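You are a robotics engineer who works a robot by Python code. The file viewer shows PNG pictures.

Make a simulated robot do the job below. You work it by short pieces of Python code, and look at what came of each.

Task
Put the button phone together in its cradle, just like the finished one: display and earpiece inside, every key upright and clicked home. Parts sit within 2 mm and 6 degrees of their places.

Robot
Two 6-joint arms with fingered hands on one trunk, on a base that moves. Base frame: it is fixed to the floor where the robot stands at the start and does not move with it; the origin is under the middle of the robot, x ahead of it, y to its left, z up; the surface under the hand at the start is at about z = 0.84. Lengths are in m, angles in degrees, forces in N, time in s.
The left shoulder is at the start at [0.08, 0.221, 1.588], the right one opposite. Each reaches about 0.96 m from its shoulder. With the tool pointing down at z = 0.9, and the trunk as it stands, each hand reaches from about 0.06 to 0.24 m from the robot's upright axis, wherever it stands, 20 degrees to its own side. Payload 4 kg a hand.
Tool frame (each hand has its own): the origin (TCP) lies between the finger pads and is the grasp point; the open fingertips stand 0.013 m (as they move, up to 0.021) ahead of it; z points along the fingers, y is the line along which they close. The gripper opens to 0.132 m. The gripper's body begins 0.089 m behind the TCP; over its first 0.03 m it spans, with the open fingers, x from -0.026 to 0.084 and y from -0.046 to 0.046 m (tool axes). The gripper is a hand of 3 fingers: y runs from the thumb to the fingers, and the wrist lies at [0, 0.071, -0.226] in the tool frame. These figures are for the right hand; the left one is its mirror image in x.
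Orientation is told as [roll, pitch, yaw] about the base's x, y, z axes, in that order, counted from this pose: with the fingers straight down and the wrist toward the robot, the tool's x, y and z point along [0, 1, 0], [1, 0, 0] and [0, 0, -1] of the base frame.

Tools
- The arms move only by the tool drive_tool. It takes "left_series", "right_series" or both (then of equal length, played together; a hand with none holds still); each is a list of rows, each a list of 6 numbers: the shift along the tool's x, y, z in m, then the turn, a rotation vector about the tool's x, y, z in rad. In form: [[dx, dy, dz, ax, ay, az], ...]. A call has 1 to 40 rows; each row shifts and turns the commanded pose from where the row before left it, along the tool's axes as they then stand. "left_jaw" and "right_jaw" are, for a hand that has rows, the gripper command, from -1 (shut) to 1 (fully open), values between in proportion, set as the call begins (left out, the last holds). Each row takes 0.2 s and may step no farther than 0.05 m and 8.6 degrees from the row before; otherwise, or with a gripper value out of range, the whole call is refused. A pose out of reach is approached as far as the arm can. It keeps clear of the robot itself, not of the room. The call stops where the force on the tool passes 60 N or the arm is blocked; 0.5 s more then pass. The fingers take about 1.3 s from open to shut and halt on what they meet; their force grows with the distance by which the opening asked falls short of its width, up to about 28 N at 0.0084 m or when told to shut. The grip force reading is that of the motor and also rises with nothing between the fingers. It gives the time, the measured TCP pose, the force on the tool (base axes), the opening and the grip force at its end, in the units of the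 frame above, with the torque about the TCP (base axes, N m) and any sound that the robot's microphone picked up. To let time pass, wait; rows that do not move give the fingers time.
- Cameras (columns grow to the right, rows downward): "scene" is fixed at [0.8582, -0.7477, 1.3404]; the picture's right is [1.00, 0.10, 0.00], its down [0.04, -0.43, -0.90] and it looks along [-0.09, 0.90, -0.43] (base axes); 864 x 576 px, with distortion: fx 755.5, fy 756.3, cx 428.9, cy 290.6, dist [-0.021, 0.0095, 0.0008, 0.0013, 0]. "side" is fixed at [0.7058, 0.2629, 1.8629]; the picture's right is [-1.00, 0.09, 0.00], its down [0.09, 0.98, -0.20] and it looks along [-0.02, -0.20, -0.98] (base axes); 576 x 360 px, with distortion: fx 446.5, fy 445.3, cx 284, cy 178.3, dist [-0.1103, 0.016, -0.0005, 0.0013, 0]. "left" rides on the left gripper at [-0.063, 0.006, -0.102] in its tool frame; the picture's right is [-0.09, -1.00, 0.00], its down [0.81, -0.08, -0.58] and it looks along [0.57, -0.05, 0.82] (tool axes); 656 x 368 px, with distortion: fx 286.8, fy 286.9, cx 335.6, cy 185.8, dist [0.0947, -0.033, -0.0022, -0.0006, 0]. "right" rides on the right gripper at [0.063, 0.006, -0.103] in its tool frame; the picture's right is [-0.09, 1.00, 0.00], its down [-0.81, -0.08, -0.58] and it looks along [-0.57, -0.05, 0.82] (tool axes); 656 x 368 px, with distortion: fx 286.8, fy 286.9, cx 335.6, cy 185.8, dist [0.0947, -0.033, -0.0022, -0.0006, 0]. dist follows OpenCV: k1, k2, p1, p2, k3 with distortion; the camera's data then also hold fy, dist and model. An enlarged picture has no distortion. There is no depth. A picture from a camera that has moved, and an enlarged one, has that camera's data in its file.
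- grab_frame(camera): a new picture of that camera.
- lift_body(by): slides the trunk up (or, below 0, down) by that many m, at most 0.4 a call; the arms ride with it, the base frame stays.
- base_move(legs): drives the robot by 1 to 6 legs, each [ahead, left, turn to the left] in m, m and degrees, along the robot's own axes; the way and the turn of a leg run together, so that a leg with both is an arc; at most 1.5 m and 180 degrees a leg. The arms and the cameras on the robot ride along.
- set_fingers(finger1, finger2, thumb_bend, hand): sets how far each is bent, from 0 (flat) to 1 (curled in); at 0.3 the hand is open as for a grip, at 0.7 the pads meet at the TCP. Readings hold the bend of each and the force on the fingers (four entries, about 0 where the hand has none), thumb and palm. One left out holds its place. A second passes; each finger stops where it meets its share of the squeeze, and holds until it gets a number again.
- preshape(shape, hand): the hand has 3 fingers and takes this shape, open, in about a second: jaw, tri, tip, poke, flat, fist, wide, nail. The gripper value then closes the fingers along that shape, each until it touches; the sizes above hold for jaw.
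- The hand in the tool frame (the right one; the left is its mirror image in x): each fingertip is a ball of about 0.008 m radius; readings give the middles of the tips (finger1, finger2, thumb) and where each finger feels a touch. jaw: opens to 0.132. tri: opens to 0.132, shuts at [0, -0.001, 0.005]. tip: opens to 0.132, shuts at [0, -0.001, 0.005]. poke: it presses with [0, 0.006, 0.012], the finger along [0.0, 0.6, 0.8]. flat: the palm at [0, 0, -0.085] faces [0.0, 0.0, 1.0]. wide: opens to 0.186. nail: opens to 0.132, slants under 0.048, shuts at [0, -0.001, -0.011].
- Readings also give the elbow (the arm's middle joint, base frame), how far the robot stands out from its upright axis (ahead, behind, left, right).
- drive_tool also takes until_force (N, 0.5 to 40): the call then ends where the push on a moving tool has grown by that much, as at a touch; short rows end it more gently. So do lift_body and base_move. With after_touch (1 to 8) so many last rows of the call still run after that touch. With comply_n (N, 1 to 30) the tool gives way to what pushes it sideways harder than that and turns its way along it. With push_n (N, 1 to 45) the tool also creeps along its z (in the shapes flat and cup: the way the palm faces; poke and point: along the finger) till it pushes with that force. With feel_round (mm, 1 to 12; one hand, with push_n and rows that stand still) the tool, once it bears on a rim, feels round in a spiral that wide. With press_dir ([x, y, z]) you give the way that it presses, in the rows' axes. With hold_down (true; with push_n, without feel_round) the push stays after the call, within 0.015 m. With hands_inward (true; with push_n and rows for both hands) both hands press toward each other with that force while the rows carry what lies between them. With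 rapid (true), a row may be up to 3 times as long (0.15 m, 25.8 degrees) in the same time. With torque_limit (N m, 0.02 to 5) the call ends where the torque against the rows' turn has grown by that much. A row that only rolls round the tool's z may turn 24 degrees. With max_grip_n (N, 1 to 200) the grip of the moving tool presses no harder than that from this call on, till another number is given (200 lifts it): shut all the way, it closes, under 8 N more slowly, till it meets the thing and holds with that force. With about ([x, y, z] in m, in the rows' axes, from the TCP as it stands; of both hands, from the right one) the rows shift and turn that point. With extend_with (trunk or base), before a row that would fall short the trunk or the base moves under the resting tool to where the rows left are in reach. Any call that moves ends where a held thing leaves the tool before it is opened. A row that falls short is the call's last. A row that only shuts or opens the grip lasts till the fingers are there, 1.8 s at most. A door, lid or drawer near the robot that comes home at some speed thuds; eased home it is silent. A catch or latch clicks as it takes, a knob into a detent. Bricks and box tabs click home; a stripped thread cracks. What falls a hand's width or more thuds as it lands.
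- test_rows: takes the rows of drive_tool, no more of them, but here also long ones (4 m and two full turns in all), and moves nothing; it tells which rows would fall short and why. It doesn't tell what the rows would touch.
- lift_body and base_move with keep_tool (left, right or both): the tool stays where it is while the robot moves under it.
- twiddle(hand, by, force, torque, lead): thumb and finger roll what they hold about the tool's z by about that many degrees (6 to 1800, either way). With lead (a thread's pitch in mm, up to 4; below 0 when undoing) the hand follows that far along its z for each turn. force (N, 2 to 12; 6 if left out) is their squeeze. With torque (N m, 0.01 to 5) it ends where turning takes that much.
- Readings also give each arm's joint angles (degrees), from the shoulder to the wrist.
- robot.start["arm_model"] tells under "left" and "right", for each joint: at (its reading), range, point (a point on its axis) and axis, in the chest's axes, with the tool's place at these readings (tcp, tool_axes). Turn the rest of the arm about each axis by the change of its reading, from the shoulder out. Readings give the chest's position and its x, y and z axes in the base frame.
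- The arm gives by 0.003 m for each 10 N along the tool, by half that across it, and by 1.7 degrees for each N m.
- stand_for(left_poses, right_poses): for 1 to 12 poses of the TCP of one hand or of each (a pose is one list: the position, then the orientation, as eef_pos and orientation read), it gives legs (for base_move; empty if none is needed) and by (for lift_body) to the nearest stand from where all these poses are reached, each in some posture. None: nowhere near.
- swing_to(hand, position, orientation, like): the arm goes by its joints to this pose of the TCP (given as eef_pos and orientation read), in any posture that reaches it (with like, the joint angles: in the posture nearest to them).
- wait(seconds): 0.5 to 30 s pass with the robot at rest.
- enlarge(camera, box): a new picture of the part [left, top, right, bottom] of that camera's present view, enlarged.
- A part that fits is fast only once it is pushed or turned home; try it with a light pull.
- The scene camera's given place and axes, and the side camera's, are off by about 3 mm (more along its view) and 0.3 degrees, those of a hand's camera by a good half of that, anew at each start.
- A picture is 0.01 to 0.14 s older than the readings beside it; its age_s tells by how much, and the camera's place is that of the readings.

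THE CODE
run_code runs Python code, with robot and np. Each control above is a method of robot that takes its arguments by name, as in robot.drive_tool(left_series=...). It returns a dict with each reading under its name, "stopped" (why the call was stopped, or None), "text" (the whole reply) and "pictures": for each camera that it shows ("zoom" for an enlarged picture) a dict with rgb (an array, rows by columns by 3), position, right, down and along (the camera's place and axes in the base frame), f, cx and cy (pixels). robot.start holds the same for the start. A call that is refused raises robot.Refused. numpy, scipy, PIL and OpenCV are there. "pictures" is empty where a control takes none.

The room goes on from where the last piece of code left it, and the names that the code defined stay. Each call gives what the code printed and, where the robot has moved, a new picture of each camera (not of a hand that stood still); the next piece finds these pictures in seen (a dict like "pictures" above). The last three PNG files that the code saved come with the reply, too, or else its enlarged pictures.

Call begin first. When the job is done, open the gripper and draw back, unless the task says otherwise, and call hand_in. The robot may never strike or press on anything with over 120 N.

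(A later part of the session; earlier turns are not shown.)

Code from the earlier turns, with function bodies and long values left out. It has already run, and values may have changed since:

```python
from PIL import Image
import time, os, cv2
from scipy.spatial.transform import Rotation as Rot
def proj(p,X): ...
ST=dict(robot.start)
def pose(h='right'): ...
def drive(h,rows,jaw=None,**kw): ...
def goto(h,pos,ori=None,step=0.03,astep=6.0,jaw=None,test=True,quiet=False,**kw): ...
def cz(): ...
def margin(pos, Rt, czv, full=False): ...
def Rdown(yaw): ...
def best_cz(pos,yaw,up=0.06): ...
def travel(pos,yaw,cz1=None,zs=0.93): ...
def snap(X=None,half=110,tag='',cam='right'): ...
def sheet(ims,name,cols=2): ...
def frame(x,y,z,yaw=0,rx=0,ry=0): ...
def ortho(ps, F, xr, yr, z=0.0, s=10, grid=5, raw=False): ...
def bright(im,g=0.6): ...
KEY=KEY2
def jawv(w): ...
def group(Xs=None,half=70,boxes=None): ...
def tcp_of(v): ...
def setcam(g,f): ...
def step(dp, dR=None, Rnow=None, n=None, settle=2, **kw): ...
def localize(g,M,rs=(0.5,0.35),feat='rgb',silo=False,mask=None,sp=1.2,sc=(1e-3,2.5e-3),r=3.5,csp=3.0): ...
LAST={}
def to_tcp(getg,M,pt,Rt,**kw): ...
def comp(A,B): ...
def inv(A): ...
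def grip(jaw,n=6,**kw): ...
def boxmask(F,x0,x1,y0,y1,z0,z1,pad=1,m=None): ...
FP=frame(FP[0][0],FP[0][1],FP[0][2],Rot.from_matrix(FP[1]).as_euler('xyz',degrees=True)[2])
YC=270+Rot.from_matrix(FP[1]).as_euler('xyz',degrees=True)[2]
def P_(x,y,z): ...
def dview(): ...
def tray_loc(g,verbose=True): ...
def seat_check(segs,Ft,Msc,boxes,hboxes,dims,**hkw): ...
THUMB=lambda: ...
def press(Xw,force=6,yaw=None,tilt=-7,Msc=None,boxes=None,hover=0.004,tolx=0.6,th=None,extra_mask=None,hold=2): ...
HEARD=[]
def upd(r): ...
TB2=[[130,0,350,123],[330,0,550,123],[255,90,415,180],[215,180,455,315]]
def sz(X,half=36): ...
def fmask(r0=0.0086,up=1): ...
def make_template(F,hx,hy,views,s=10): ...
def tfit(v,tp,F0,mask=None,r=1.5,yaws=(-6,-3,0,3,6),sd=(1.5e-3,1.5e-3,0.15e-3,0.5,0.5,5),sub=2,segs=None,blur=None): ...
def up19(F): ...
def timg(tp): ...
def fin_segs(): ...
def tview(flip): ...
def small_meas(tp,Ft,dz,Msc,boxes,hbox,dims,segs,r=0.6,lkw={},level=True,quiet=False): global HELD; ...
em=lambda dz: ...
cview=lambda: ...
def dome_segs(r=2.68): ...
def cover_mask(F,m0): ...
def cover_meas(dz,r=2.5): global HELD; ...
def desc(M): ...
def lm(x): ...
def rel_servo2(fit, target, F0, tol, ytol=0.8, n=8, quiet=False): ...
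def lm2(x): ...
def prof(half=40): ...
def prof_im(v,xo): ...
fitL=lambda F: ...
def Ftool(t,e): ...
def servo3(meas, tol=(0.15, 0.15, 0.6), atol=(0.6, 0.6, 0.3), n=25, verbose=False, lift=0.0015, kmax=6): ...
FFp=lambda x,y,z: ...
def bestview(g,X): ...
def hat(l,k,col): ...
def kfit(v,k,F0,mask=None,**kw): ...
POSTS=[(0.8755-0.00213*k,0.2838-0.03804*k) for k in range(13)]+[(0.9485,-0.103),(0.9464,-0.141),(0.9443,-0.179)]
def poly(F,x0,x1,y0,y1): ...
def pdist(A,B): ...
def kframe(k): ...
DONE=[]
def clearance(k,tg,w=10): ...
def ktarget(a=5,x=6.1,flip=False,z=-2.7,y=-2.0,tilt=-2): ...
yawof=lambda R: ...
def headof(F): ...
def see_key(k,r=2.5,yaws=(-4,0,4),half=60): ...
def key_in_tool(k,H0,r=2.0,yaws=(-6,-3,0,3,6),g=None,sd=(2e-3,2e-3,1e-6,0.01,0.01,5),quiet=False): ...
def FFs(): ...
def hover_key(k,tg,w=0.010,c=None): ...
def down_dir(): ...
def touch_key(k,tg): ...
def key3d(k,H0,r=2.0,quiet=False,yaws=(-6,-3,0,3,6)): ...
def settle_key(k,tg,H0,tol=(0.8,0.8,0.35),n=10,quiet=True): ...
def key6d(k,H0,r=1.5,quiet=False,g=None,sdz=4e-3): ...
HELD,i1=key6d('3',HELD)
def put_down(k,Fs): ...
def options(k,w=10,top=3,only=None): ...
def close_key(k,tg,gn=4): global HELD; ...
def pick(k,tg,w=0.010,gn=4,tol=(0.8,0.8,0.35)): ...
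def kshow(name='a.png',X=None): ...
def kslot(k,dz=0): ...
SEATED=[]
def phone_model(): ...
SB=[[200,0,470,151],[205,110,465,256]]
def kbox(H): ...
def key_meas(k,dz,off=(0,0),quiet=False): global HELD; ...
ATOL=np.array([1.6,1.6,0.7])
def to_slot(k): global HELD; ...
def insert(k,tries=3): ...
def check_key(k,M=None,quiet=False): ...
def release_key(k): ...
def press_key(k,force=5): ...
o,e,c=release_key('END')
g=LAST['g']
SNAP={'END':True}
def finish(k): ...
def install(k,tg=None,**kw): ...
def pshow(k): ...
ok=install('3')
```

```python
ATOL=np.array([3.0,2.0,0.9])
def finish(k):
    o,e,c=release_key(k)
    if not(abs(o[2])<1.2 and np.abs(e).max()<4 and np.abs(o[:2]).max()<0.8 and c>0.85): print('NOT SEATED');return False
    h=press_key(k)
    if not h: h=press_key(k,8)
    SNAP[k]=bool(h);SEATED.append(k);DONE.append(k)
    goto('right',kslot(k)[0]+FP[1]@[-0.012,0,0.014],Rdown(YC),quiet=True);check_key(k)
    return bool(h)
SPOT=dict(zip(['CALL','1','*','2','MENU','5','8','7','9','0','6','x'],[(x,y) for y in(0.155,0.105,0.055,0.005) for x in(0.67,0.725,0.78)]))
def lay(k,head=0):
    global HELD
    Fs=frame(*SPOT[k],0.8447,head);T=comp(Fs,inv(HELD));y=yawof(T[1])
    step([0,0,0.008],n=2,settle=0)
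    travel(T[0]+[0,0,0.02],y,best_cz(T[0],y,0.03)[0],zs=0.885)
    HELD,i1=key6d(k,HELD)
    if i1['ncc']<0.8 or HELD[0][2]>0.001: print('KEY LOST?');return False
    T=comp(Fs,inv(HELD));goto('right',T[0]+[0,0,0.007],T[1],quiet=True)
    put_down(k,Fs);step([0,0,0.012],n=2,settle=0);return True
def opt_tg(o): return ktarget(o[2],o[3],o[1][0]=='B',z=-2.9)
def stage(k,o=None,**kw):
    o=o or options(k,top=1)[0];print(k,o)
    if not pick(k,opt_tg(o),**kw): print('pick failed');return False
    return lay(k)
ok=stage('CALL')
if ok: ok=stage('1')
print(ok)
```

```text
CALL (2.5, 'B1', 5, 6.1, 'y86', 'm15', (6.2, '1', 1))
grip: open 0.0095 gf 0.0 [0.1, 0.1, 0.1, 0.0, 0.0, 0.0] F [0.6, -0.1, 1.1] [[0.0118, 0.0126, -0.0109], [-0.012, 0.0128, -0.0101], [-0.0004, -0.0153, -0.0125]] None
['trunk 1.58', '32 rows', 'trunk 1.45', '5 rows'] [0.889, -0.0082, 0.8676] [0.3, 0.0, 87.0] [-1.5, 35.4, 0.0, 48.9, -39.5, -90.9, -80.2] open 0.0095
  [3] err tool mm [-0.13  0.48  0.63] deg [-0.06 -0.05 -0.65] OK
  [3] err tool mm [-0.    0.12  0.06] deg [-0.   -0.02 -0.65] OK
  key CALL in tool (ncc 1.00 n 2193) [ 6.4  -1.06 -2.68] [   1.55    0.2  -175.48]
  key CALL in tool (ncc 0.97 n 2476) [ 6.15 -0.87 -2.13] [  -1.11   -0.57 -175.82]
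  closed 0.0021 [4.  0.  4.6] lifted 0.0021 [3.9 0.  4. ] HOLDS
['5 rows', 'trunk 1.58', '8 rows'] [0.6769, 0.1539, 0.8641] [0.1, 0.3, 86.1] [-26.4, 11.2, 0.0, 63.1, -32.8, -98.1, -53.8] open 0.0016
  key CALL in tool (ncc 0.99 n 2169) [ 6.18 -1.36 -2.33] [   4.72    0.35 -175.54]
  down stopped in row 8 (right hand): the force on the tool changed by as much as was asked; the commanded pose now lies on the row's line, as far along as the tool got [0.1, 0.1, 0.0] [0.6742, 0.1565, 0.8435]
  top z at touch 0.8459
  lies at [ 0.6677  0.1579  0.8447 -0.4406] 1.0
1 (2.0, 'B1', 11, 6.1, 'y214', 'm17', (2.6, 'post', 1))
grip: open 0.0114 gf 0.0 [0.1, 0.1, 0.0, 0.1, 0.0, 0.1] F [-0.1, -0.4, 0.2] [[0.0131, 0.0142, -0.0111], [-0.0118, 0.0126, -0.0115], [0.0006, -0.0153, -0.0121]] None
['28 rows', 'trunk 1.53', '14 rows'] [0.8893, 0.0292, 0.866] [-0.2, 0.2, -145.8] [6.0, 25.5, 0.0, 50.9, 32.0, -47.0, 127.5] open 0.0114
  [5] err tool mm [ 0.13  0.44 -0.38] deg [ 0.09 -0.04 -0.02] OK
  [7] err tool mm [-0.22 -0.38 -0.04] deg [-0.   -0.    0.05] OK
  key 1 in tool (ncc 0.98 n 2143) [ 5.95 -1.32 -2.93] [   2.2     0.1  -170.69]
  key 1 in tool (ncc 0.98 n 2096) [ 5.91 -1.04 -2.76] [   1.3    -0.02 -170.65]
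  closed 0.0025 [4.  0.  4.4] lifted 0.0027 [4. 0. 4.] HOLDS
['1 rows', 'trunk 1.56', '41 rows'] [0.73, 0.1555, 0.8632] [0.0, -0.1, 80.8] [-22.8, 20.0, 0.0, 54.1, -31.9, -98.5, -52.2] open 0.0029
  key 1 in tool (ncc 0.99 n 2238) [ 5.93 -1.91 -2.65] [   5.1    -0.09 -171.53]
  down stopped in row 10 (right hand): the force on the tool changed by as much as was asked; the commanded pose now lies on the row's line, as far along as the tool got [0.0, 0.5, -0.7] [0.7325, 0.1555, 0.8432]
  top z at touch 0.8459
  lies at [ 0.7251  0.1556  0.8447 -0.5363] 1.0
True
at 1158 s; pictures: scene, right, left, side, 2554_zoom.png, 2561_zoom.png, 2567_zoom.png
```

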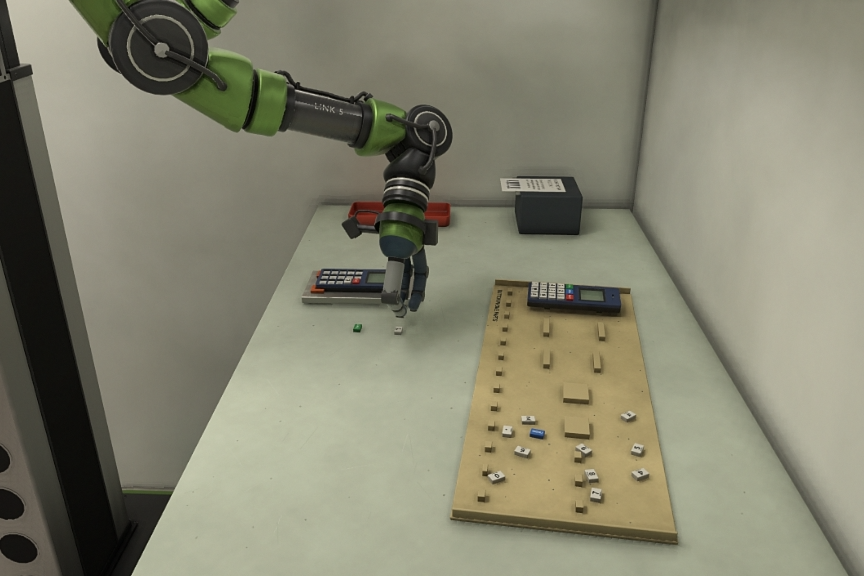

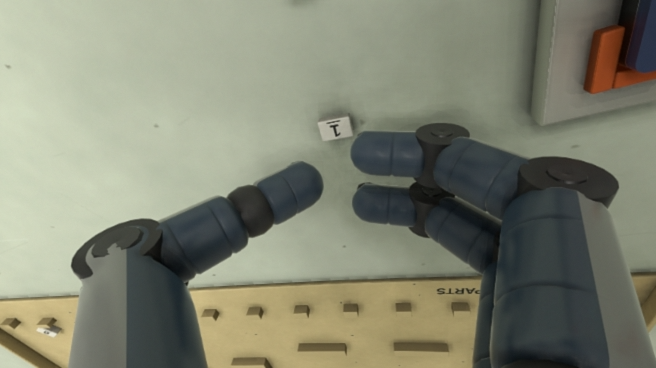

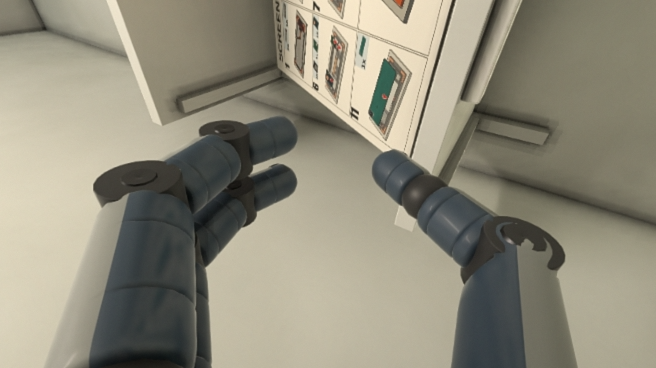

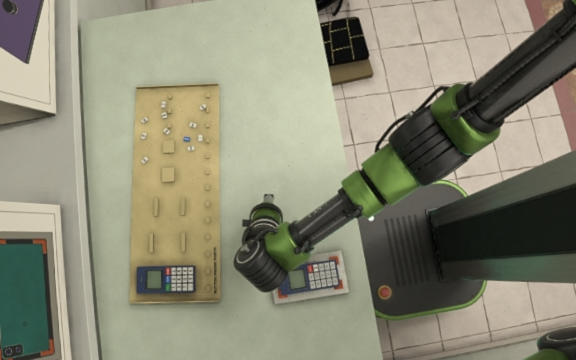

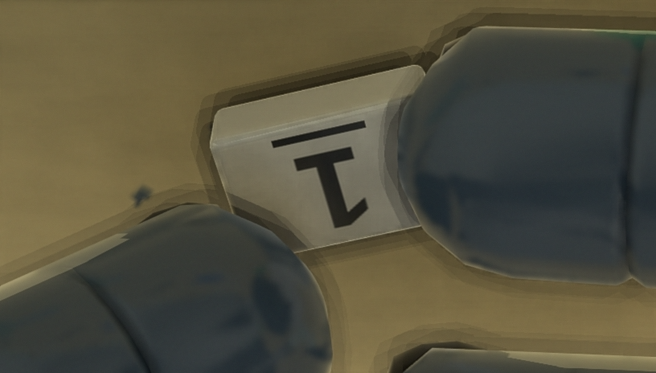

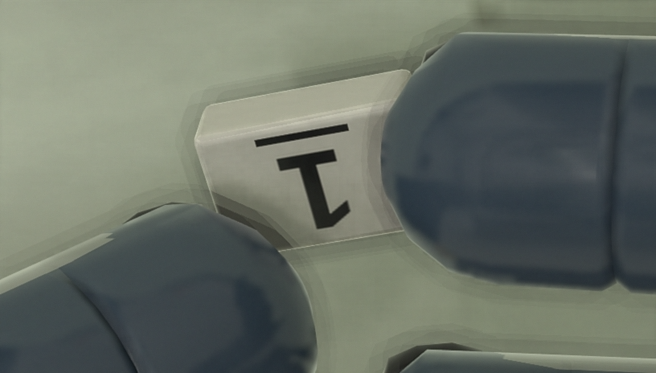

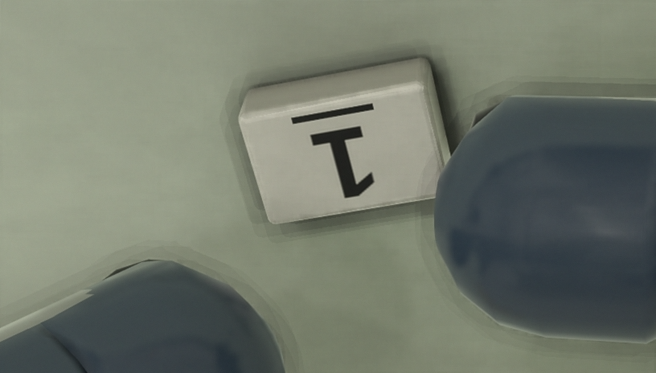

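```python
def put_down(k,Fs):
    for it in range(3):
        r=step([0,0,-0.010 if it==0 else -0.005],n=13 if it==0 else 7,settle=0,until_force=1.2)
        p,R=pose();F=comp((p,R),HELD)
        if F[0][2]<Fs[0][2]+0.0016: break
    r=drive('right',[[0]*6]*5,jaw=jawv(0.0102))
    step([0,0,0.012],n=3)
    KEY[k]=np.array([F[0][0],F[0][1],Fs[0][2],headof(F)])
    F2=see_key(k,r=3,yaws=(-8,-4,0,4,8));print('  top z at touch %.4f'%F[0][2],'lies at',KEY[k].round(4),round(LAST['i1']['ncc'],2))
for k in ('*','2','MENU'):
    print(k,options(k,top=3))
    ok=stage(k)
    if not ok: break
print(ok)
```

```text
* [(2.1, 'B1', 0, 6.1, 'y264', 'm14', (3.8, 'post', 1)), (1.9, 'B2', -5, -6.1, 'y269', 'm15', (2.5, 'MENU', 0)), (1.7, 'B1', 0, 5.0, 'y264', 'm17', (3.7, '6', 0))]
* (2.1, 'B1', 0, 6.1, 'y264', 'm14', (3.8, 'post', 1))
['32 rows', 'trunk 1.47', '4 rows'] [0.8688, -0.0693, 0.8668] [0.1, -0.4, -95.5] [18.5, 33.2, 0.0, 48.8, 38.9, -89.6, 77.6] open 0.0098
  [2] err tool mm [ 0.26 -0.12 -0.12] deg [-0.18  0.17 -0.41] OK
  [2] err tool mm [0.65 0.41 0.27] deg [ 0.    0.02 -0.45] OK
  key * in tool (ncc 0.98 n 2193) [ 6.89 -0.77 -2.63] [   3.1     0.26 -174.26]
  key * in tool (ncc 0.98 n 2197) [ 6.91 -0.75 -2.58] [   3.41    0.29 -174.18]
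  closed 0.0021 [3.7 0.  4.2] lifted 0.0021 [3.6 0.1 3.6] HOLDS
['3 rows', 'trunk 1.52', '30 rows'] [0.7876, 0.1556, 0.8629] [-0.3, -0.3, 83.9] [-20.3, 26.5, 0.0, 51.4, -34.1, -98.3, -58.8] open 0.0021
  key * in tool (ncc 0.99 n 2181) [ 7.05 -0.65 -2.68] [   2.61    0.36 -174.75]
  top z at touch 0.8445 lies at [ 0.7787  0.1559  0.8447 -0.0176] 0.99
2 [(2.1, 'B1', 0, 6.1, 'y184', 'm8', (10.4, 'MENU', 0)), (1.9, 'B2', -5, -6.1, 'y189', 'm16', (3.8, 'MENU', 0)), (1.7, 'B1', 0, 5.0, 'y184', 'm8', (9.7, 'MENU', 0))]
2 (2.1, 'B1', 0, 6.1, 'y184', 'm8', (10.4, 'MENU', 0))
['trunk 1.55', '48 rows'] [0.8966, -0.0363, 0.8682] [0.2, 0.3, -175.6] [9.2, 26.2, 0.0, 47.2, 11.4, -34.0, 162.7] open 0.0108
  [2] err tool mm [ 0.07 -0.18  0.4 ] deg [ 0.18 -0.17 -0.11] OK
  [3] err tool mm [-0.56  0.53  0.2 ] deg [ 0.   -0.   -0.03] OK
  key 2 in tool (ncc 0.98 n 2289) [ 5.27 -0.68 -2.46] [   1.48   -0.31 -177.91]
  key 2 in tool (ncc 0.98 n 2272) [ 5.18 -0.57 -2.26] [   1.     -0.53 -177.88]
  closed 0.0029 [3.2 0.1 3.5] lifted 0.0028 [3.3 0.  3.2] HOLDS
['49 rows'] [0.6741, 0.1051, 0.8624] [0.2, 0.2, 88.1] [-20.7, 4.8, 0.0, 76.5, -35.9, -99.5, -64.2] open 0.0026
  key 2 in tool (ncc 0.99 n 2355) [ 5.17 -1.05 -1.91] [   3.61   -0.54 -177.2 ]
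  top z at touch 0.8443 lies at [0.6697 0.1068 0.8447 0.4418] 1.0
MENU [(2.5, 'B1', 5, 6.1, 'y162', 'm10', (9.4, 'block', 2)), (2.1, 'B1', 5, 5.0, 'y162', 'm11', (9.7, 'block', 2)), (2.1, 'B1', 5, 7.2, 'y162', 'm10', (9.1, 'block', 2))]
MENU (2.5, 'B1', 5, 6.1, 'y162', 'm10', (9.4, 'block', 2))
['3 rows', 'trunk 1.53', '13 rows'] [0.9092, -0.0604, 0.8679] [-0.3, 0.3, 162.3] [8.9, 28.0, 0.0, 47.5, -13.1, -36.5, -159.7] open 0.0101
  [2] err tool mm [ 0.13 -0.39 -0.51] deg [-0.03  0.07 -0.87] OK
  [3] err tool mm [ 0.2  -0.31 -0.25] deg [ 0.04 -0.01 -0.97] OK
  key MENU in tool (ncc 0.97 n 2335) [ 5.84 -1.2  -2.58] [   0.79   -0.13 -175.38]
  key MENU in tool (ncc 0.98 n 2223) [ 5.97 -0.82 -2.77] [   0.3     1.03 -174.96]
  closed 0.0032 [3.5 0.  4.2] lifted 0.0027 [3.5 0.1 3.7] HOLDS
['15 rows'] [0.7323, 0.1071, 0.8623] [-0.2, 0.4, 84.5] [-17.8, 14.0, 0.0, 67.5, -36.0, -100.0, -63.6] open 0.0026
  key MENU in tool (ncc 0.99 n 1983) [ 5.97 -1.3  -2.67] [   2.28    1.27 -174.77]
  top z at touch 0.8444 lies at [0.7241 0.1058 0.8447 0.139 ] 1.0
True
at 1263 s; pictures: scene, right, left, side, 2684_zoom.png, 2688_zoom.png, 2694_zoom.png
```

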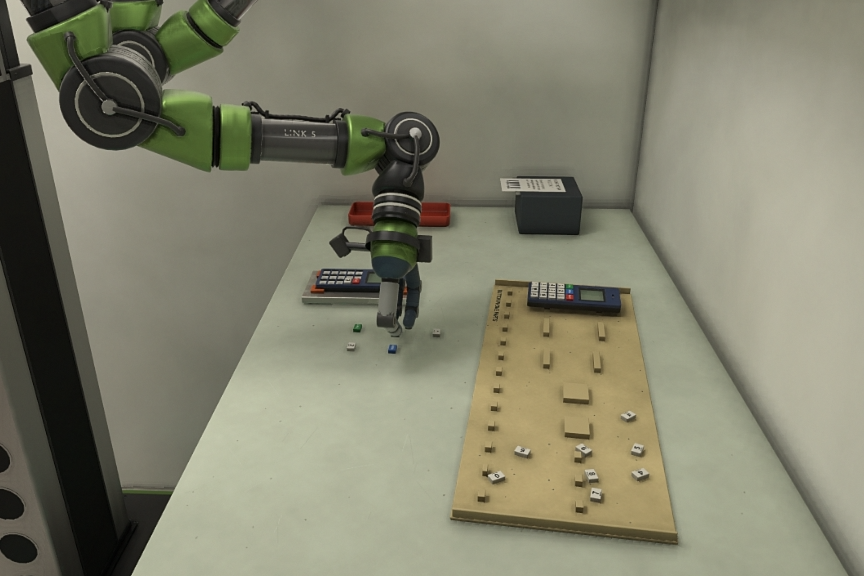

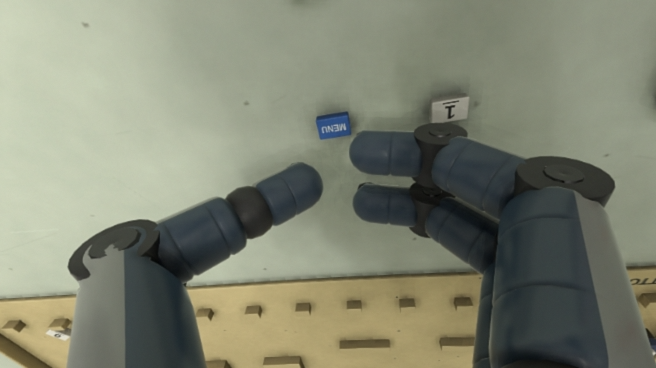

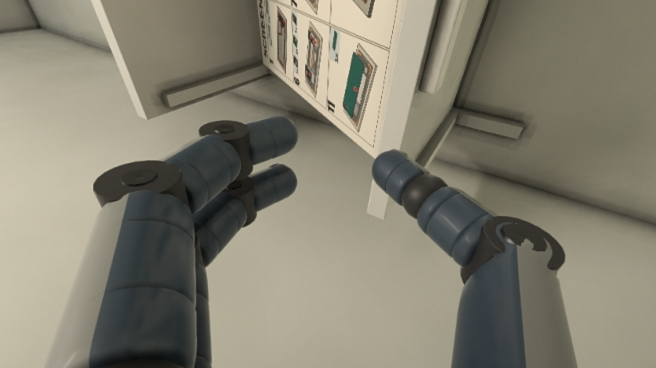

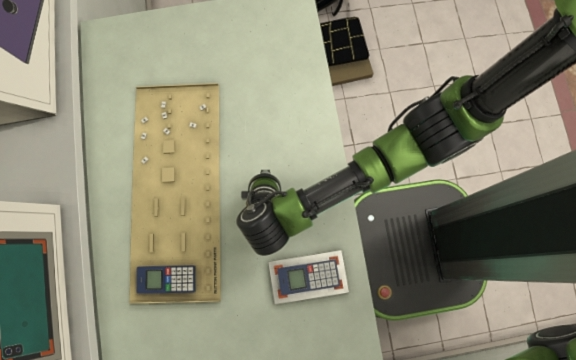

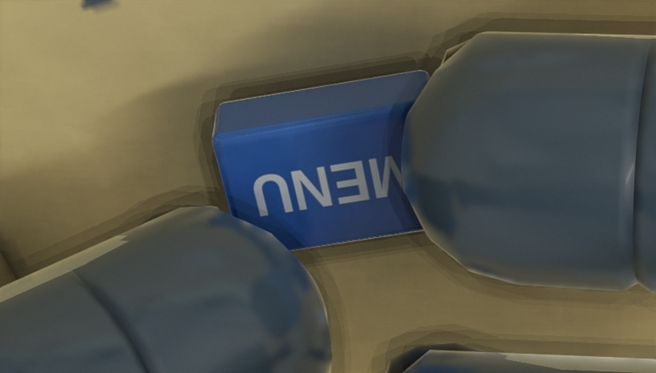

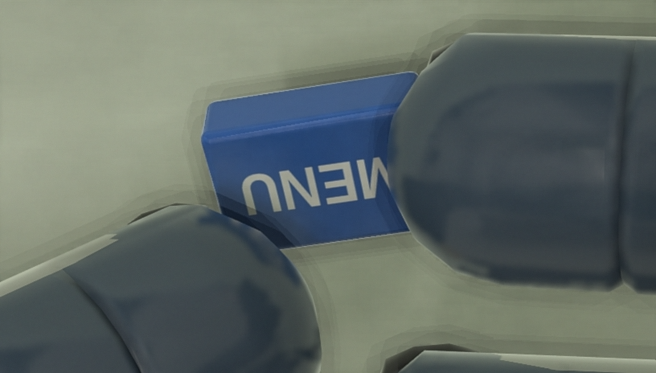

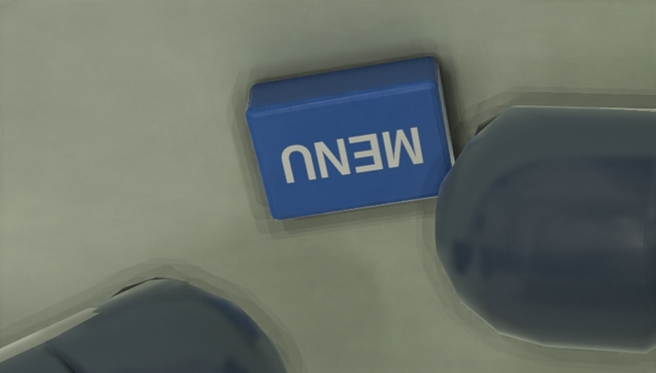

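```python
travel([0.925,-0.14,0.885],250,1.36,zs=0.89)
g=group(boxes=[[130,0,350,123],[330,0,550,123],[200,80,460,226],[205,200,455,340]]);tray_loc(g)
im=bright(ortho(g,frame(0.9,-0.14,0.8506,0),(-65,80),(-55,65),0,8),0.8)
def draw(im,Pg,col,c=(900,-140),x0=-65,y1=65,s=8):
    uv=np.c_[(Pg[:,0]-c[0]-x0)*s,(y1-(Pg[:,1]-c[1]))*s];cv2.polylines(im,[np.round(uv).astype(np.int32)],True,col,1)
im=np.ascontiguousarray(im)
for x,y in POSTS: draw(im,poly(frame(x,y,0,-3.2),-3.5,3.5,-5.5,5.5),(255,0,0))
for k in ('0','6','9','8','7'): draw(im,poly(kframe(k),-4.9,4.9,-7.4,7.4),(0,0,255))
Image.fromarray(im).save('a.png')
for k in ('0','6','9','8','7','5'): print(k,options(k,top=3))
```

```text
['trunk 1.58', '35 rows', 'trunk 1.36', '6 rows'] [0.9254, -0.1409, 0.8858] [0.3, -0.3, -110.2] [23.7, 43.0, 0.0, 53.2, 39.9, -94.5, 93.8] open 0.0104
  specks 6 rms 0.04 [-0.1  0.9 -0.5 -0.  -0.6  0. ]
0 [(-1.5, 'B1', 0, 6.1, 'y31', 'm0', (5.2, 'post', 2)), (-2.0, 'B1', 0, 7.2, 'y31', 'm0', (4.8, 'post', 2)), (-2.1, 'B1', 0, 5.0, 'y31', 'm0', (5.8, 'post', 2))]
6 [(2.5, 'A1', 5, 6.1, 'y153', 'm14', (9.6, 'post', 0)), (2.1, 'A1', 0, 6.1, 'y158', 'm12', (9.8, 'post', 0)), (2.1, 'A1', 5, 5.0, 'y153', 'm14', (9.1, 'post', 0))]
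9 [(-1.3, 'A2', -11, -5.0, 'y143', 'm24', (0.2, 'post', 2)), (-1.5, 'A2', -11, -6.1, 'y143', 'm24', (-0.4, 'post', 2)), (-2.0, 'A2', -5, -5.0, 'y137', 'm31', (-1.0, 'post', 2))]
8 [(1.6, 'B1', 0, 6.1, 'y103', 'm14', (2.0, 'post', 0)), (1.6, 'B1', 5, 6.1, 'y98', 'm15', (1.6, 'post', 0)), (1.2, 'B1', 0, 5.0, 'y103', 'm14', (2.0, 'post', 0))]
7 [(0.5, 'B2', -5, -7.2, 'y263', 'm6', (1.5, 'post', 1)), (-0.2, 'B2', -5, -6.1, 'y263', 'm6', (0.4, 'post', 1)), (-0.7, 'B2', -11, -6.1, 'y269', 'm3', (2.2, 'post', 1))]
5 [(2.5, 'B1', 5, 6.1, 'y241', 'm14', (7.3, '4', 0)), (2.1, 'B1', 0, 6.1, 'y246', 'm14', (7.1, '4', 0)), (2.1, 'B1', 5, 5.0, 'y241', 'm14', (6.6, '4', 0))]
at 1279 s; pictures: scene, right, left, side, a.png
```

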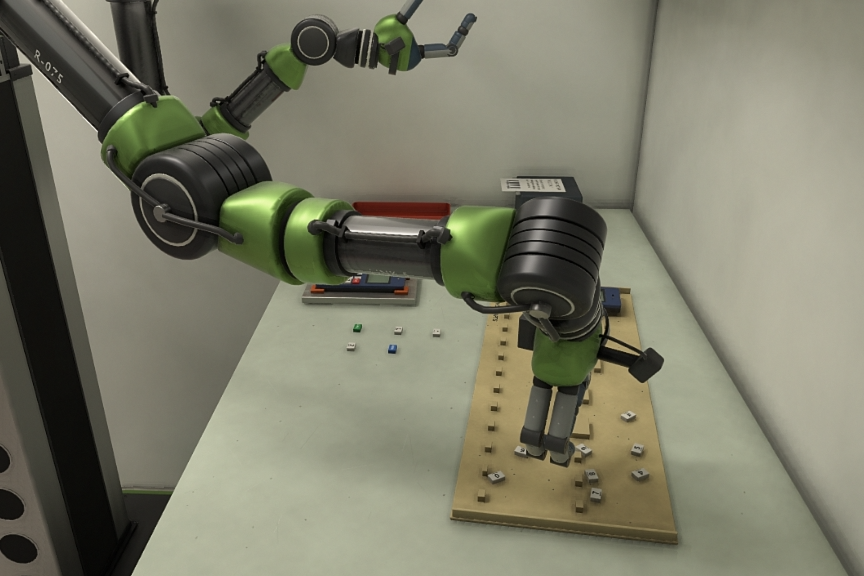

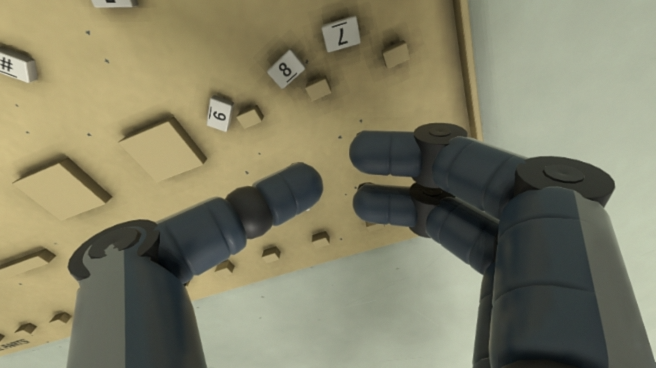

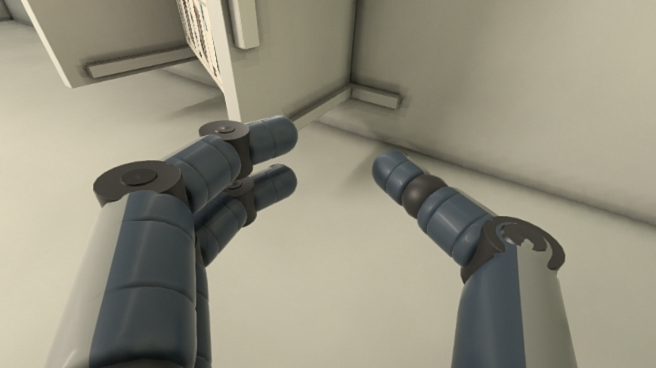

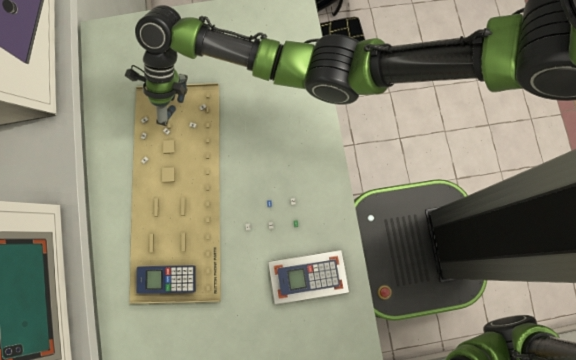

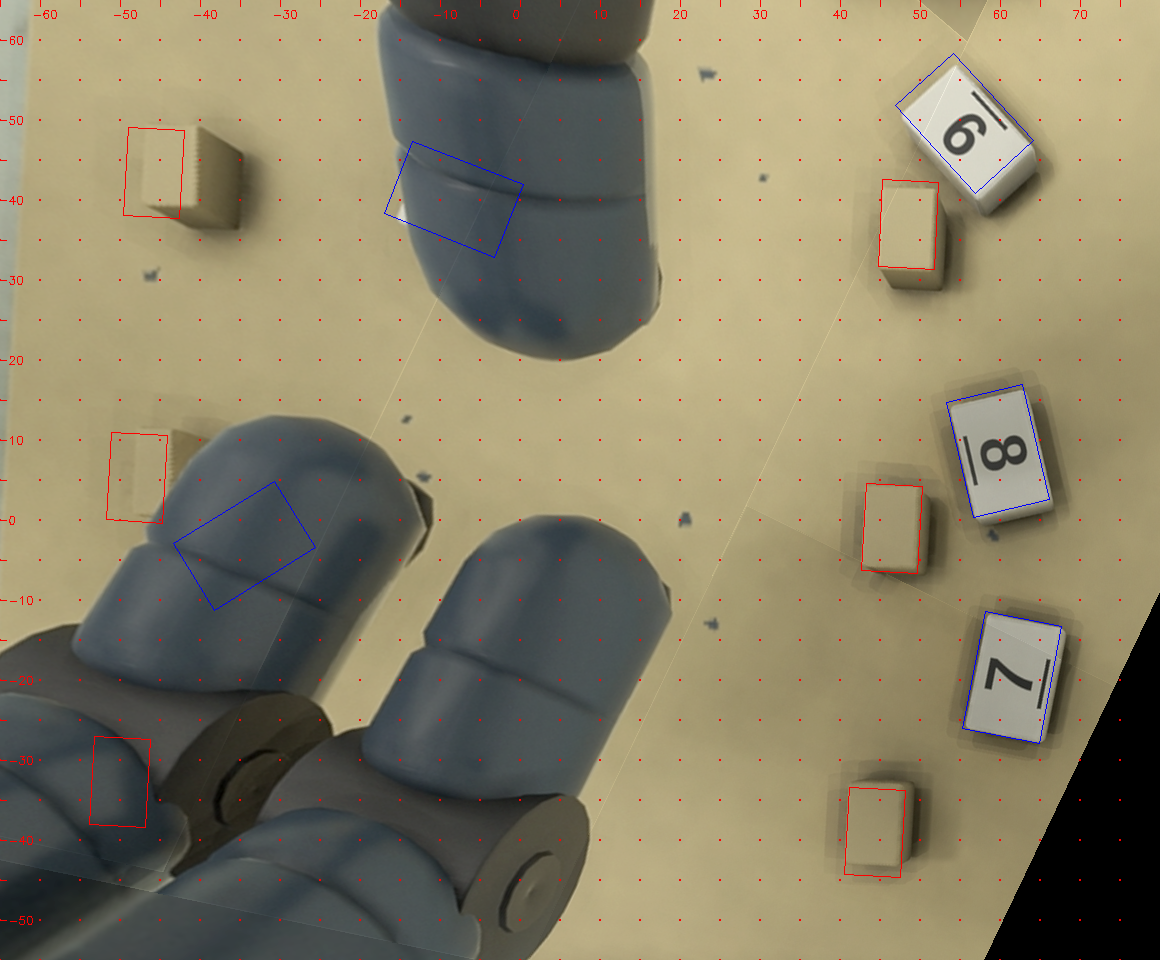

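```python
POSTS[10:13]=[(0.8562,-0.0962),(0.8545,-0.1343),(0.852,-0.172)];POSTS[13:]=[(0.9482,-0.1035),(0.9462,-0.141),(0.9441,-0.1785)]
def best_czR(T,up=0.03):
    czs=np.arange(1.18,1.585,0.01);y=yawof(T[1])
    M=np.minimum.reduce([margin(T[0],T[1],czs),margin(T[0]+[0,0,0.012],T[1],czs),margin(T[0]+[0,0,up],Rdown(y),czs)])
    sc=np.minimum(M,14)-np.abs(czs-cz())*8;k=np.argmax(sc);return float(czs[k]),float(M[k])
def options(k,w=10,top=3,only=None):
    o=[]
    for flip in (False,True):
        for s in (1,-1):
            if only and (flip,s) not in only: continue
            for a in (-6,0,5,11,18):
                for x in (5.0,6.1,7.2):
                    tg=ktarget(a*s,x*s,flip,z=-2.9,y=-1.7);c,T=clearance(k,tg,w);y=yawof(T[1]);m=best_czR(T)[1]
                    sc=min(c[0],2.5)+min(m-6,0)*0.7-abs(a-5)*0.07-abs(x-6.1)*0.4-(0.6 if s<0 else 0)
                    o.append((round(sc,1),'AB'[flip]+'12'[s<0],a*s,x*s,'y%d'%y,'m%d'%m,c))
    o.sort(key=lambda t:-t[0]);return o[:top]
def opt_tg(o): return ktarget(o[2],o[3],o[1][0]=='B',z=-2.9,y=-1.7)
for k in ('0','9','8','7'): print(k,options(k,top=3))
ok=stage('8',tol=(0.6,0.8,0.35));print(ok)
print(options('7'))
```

```text
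0 [(-2.0, 'B1', -6, 6.1, 'y37', 'm0', (3.8, 'post', 2)), (-2.2, 'B1', -6, 5.0, 'y37', 'm1', (4.1, 'post', 2)), (-2.3, 'B1', -6, 7.2, 'y37', 'm0', (3.7, 'post', 2))]
9 [(-0.8, 'A2', -11, -5.0, 'y143', 'm24', (0.7, 'post', 2)), (-0.8, 'A2', -18, -6.1, 'y150', 'm16', (0.7, 'post', 0)), (-0.9, 'A2', -11, -6.1, 'y143', 'm24', (0.1, 'post', 2))]
8 [(1.5, 'B1', 5, 6.1, 'y98', 'm15', (1.5, 'post', 0)), (1.4, 'B1', 0, 6.1, 'y103', 'm15', (1.8, 'post', 0)), (1.2, 'B1', -6, 6.1, 'y109', 'm14', (2.0, 'post', 0))]
7 [(0.4, 'B2', -5, -7.2, 'y263', 'm5', (1.7, 'post', 1)), (-0.0, 'B2', -5, -6.1, 'y263', 'm5', (0.6, 'post', 1)), (-1.5, 'B2', 0, -7.2, 'y258', 'm8', (-0.1, 'post', 1))]
8 (1.5, 'B1', 5, 6.1, 'y98', 'm15', (1.5, 'post', 0))
['5 rows', 'trunk 1.54', '37 rows', 'trunk 1.32', '7 rows'] [0.9636, -0.1297, 0.8685] [0.0, -0.1, 98.1] [9.8, 47.8, 0.0, 48.4, -38.6, -85.7, -104.9] open 0.0104
  [5] err tool mm [-0.41 -0.3  -0.85] deg [ 0.19 -0.32 -0.42] OK
  [11] err tool mm [-0.01 -0.1   0.21] deg [ 0.   -0.02 -0.45] OK
  contact before closing [4.4 0.  0.1]
  key 8 in tool (ncc 0.99 n 2264) [ 6.29 -1.87 -2.92] [   3.65   -0.08 -175.24]
  key 8 in tool (ncc 0.99 n 2113) [ 6.35 -1.13 -2.81] [  -0.58   -0.08 -175.28]
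  closed 0.0033 [7.  0.  3.9] lifted 0.0029 [3.2 0.  3.1] HOLDS
['5 rows', 'trunk 1.54', '11 rows'] [0.678, 0.0547, 0.8636] [0.2, 0.1, 85.1] [-13.4, 2.8, 0.0, 80.5, -37.2, -98.6, -68.8] open 0.0029
  key 8 in tool (ncc 0.99 n 2193) [ 6.19 -1.63 -2.45] [   1.53   -0.15 -175.05]
  top z at touch 0.8440 lies at [ 0.668   0.0554  0.8447 -0.0853] 1.0
True
[(2.5, 'A1', 5, 6.1, 'y73', 'm10', (4.1, 'post', 0)), (2.1, 'A1', 0, 6.1, 'y78', 'm13', (3.2, 'post', 0)), (2.1, 'A1', 5, 5.0, 'y73', 'm10', (3.0, 'post', 0))]
at 1334 s; pictures: scene, right, left, side, 2772_zoom.png, 2778_zoom.png, 2784_zoom.png
```

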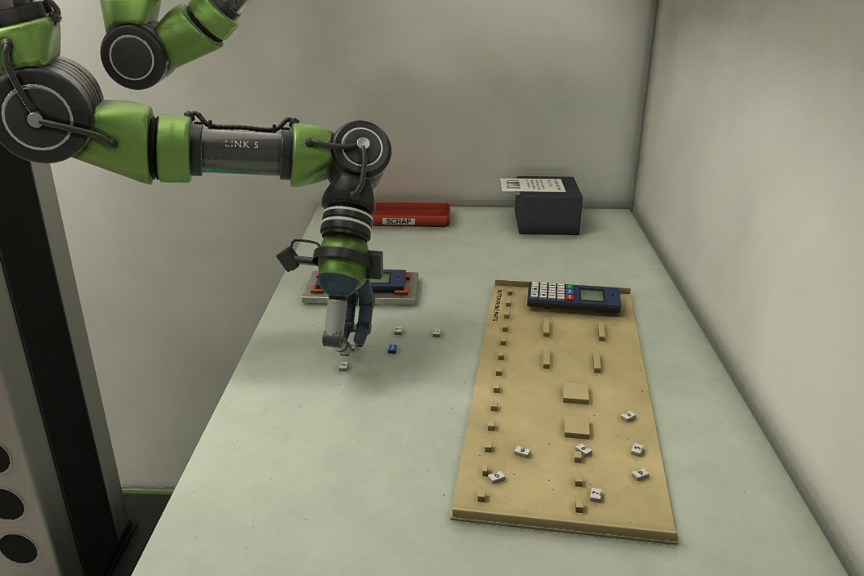

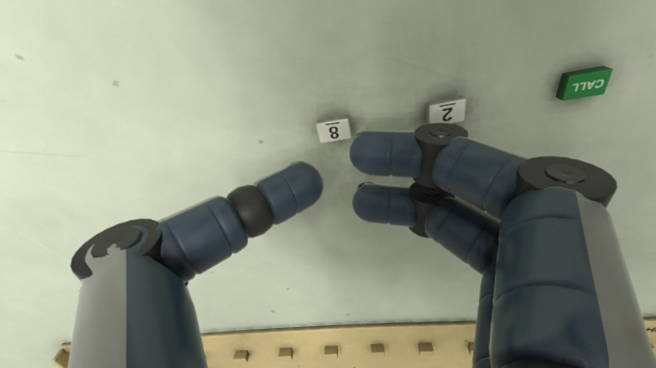

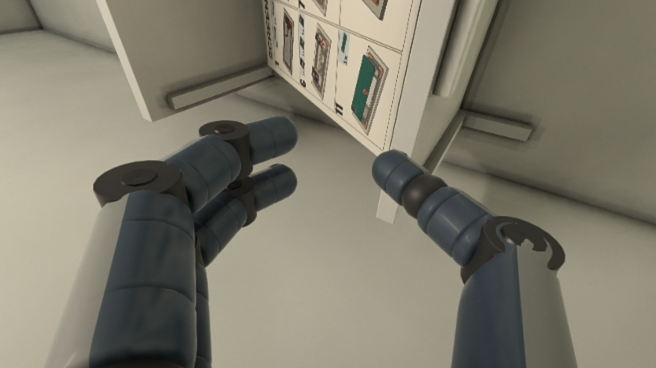

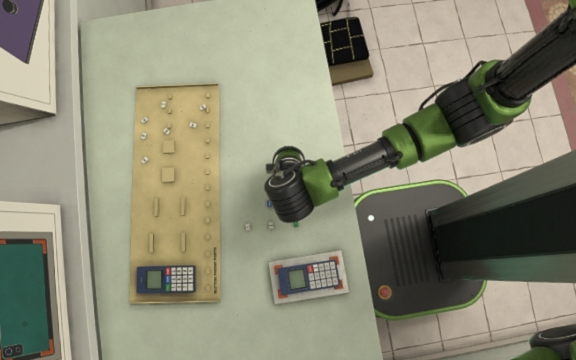

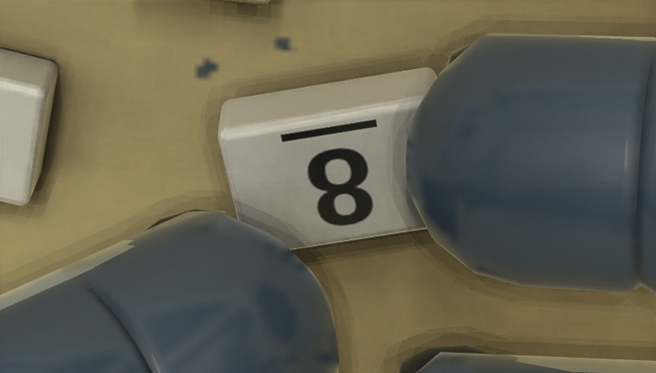

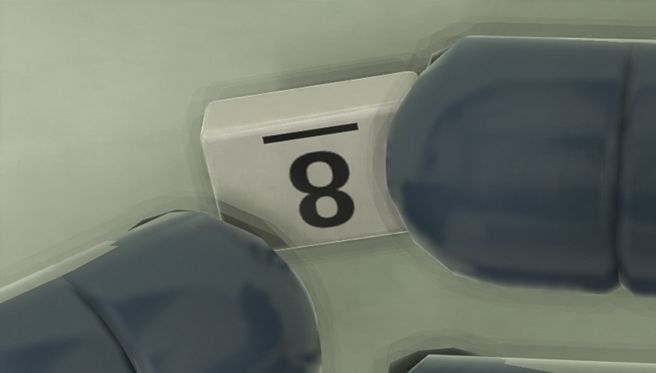

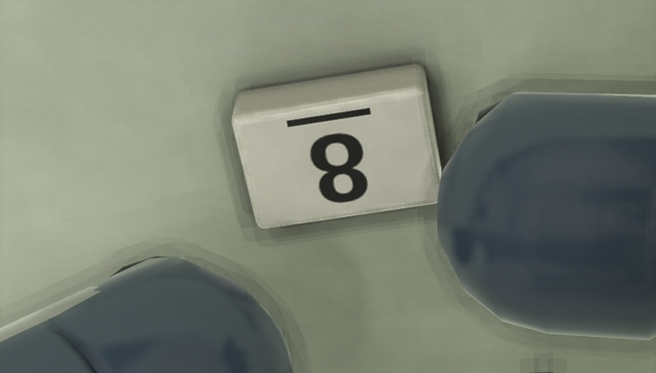

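```python
def clearance(k,tg,w=10):
    T=comp(kframe(k),inv(tg))
    fp=lambda e:[poly(T,6.8,17.2,4,w/2+e),poly(T,-17.2,-6.8,2,w/2+e),poly(T,-6,6,-w/2-15,-6)]
    ob=[('post',poly(frame(x,y,0,-3.2),-3.5,3.5,-5.5,5.5),22) for x,y in POSTS]+[(q,poly(kframe(q),-4.9,4.9,-7.4,7.4),15) for q in KEY if q!=k and q not in DONE]
    ob+=[('block',poly(frame(0.9517,-0.0518,0,-3.2),-13,13,-15,15),22)]
    ob=[o for o in ob if np.linalg.norm(o[1].mean(0)-T[0][:2]*1000)<60]
    return min([(round(pdist(f,o[1]),1),o[0],i) for o in ob for i,f in enumerate(fp(o[2]))]+[(99,'',0)]),T
ok=stage('5');print(ok)
if ok:
    o=options('6',top=1,only=[(False,1)])[0];print(o)
    ok=install('6',opt_tg(o));print(ok);pshow('6')
```

```text
5 (2.5, 'B1', 5, 6.1, 'y241', 'm15', (7.5, '4', 0))
['trunk 1.58', '36 rows', 'trunk 1.22', '8 rows'] [1.0062, -0.0836, 0.8673] [-0.1, 0.1, -118.2] [16.9, 57.9, 0.0, 45.3, 38.5, -90.7, 109.7] open 0.0098
  [1] err tool mm [-0.05  0.2   0.45] deg [0.29 0.28 0.35] OK
  [4] err tool mm [-0.06  0.54 -0.  ] deg [-0.01 -0.01  0.4 ] OK
  key 5 in tool (ncc 0.17 n 931) [ 5.5  -3.17 -2.9 ] [   2.     -0.04 -178.96]
  closed 0.0 [0.1 0.  0. ] NO GRIP
pick failed
False
at 1360 s; pictures: scene, right, left, side, 2809_zoom.png, 2812_zoom.png, 2815_zoom.png
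```

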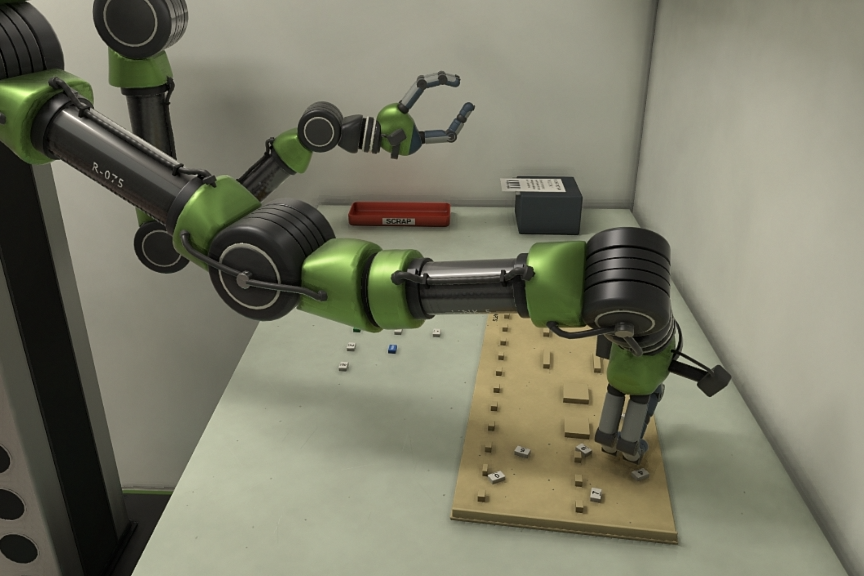

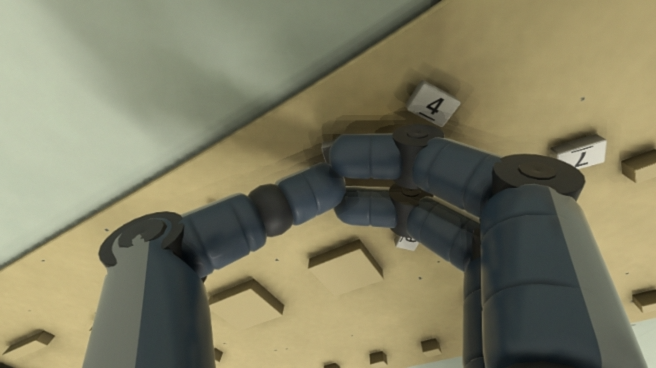

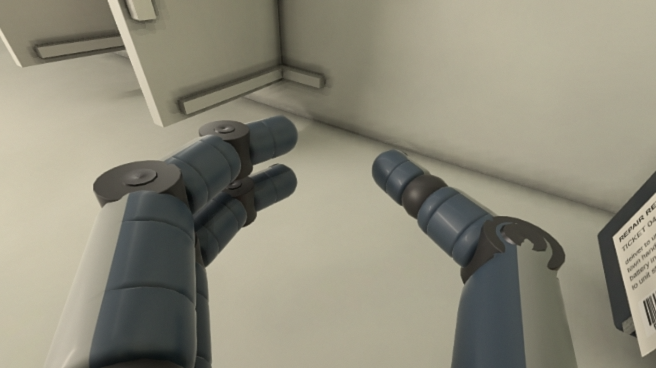

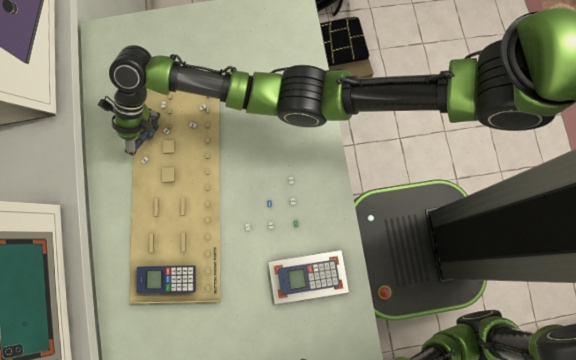

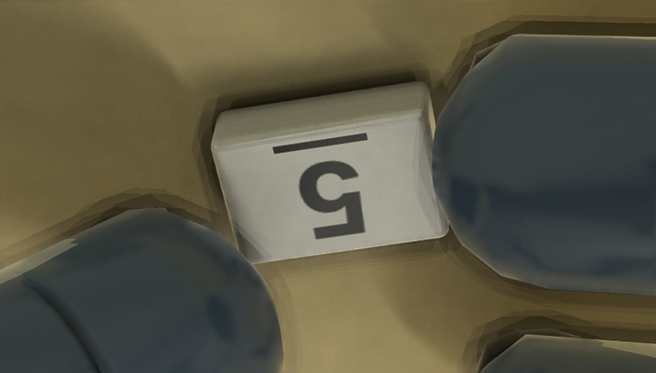

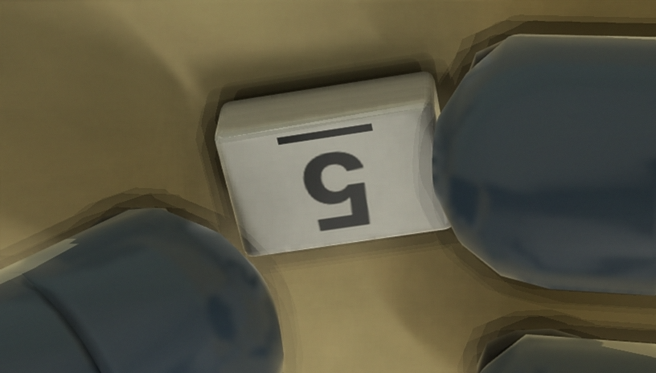

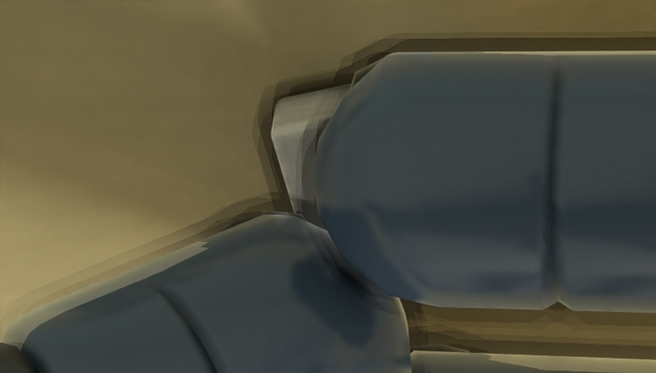

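```python
def recover(k,shift=0.005):
    R=pose()[1];step([0,0,0.012],n=3);grip(jawv(0.012),5)
    KEY[k][:3]+=R[:,1]*shift*[1,1,0]
    goto('right',pose()[0]+[0,0,0.004]+R[:,1]*shift,None,quiet=True)
    F=see_key(k,r=4,yaws=(-15,-10,-5,0,5,10,15));print(KEY[k],LAST['i1'])
recover('5')
H,i1=key3d('5',comp(inv(LAST['tcp']),kframe('5')));print('z by template',comp(LAST['tcp'],H)[0])
g=group(boxes=TB2);tray_loc(g);print('tcp by specks',tcp_of(g[0])[0],'by reading',LAST['tcp'][0])
GZ=[-3.35]
def opt_tg(o): return ktarget(o[2],o[3],o[1][0]=='B',z=GZ[0],y=-1.7)
```

```text
grip: open 0.012 gf 0.0 [0.0, 0.0, 0.1, 0.0, 0.0, 0.0] F [0.3, 0.0, 0.4] [[0.0126, 0.0144, -0.0111], [-0.0118, 0.0142, -0.0114], [-0.0005, -0.0154, -0.0119]] None
[  1.0103  -0.0888   0.8486 159.7093] {'ncc': 0.9953452422187804, 'n': 2838, 'sd': array([0.    , 0.    , 0.    , 0.01  , 0.01  , 0.1852])}
  key 5 in tool (ncc 1.00 n 2838) [ 6.49 -2.65 13.1 ] [   1.71   -0.76 -171.61]
z by template [ 1.0101 -0.0885  0.8478]
  specks 4 rms 0.02 [-0.4  0.9 -0.5 -0.9 -0.3 -0.7]
tcp by specks [ 1.0026 -0.0874  0.8618] by reading [ 1.0028 -0.088   0.8608]
at 1364 s; pictures: scene, right, side, 2826_zoom.png, 2827_zoom.png, 2828_zoom.png
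```

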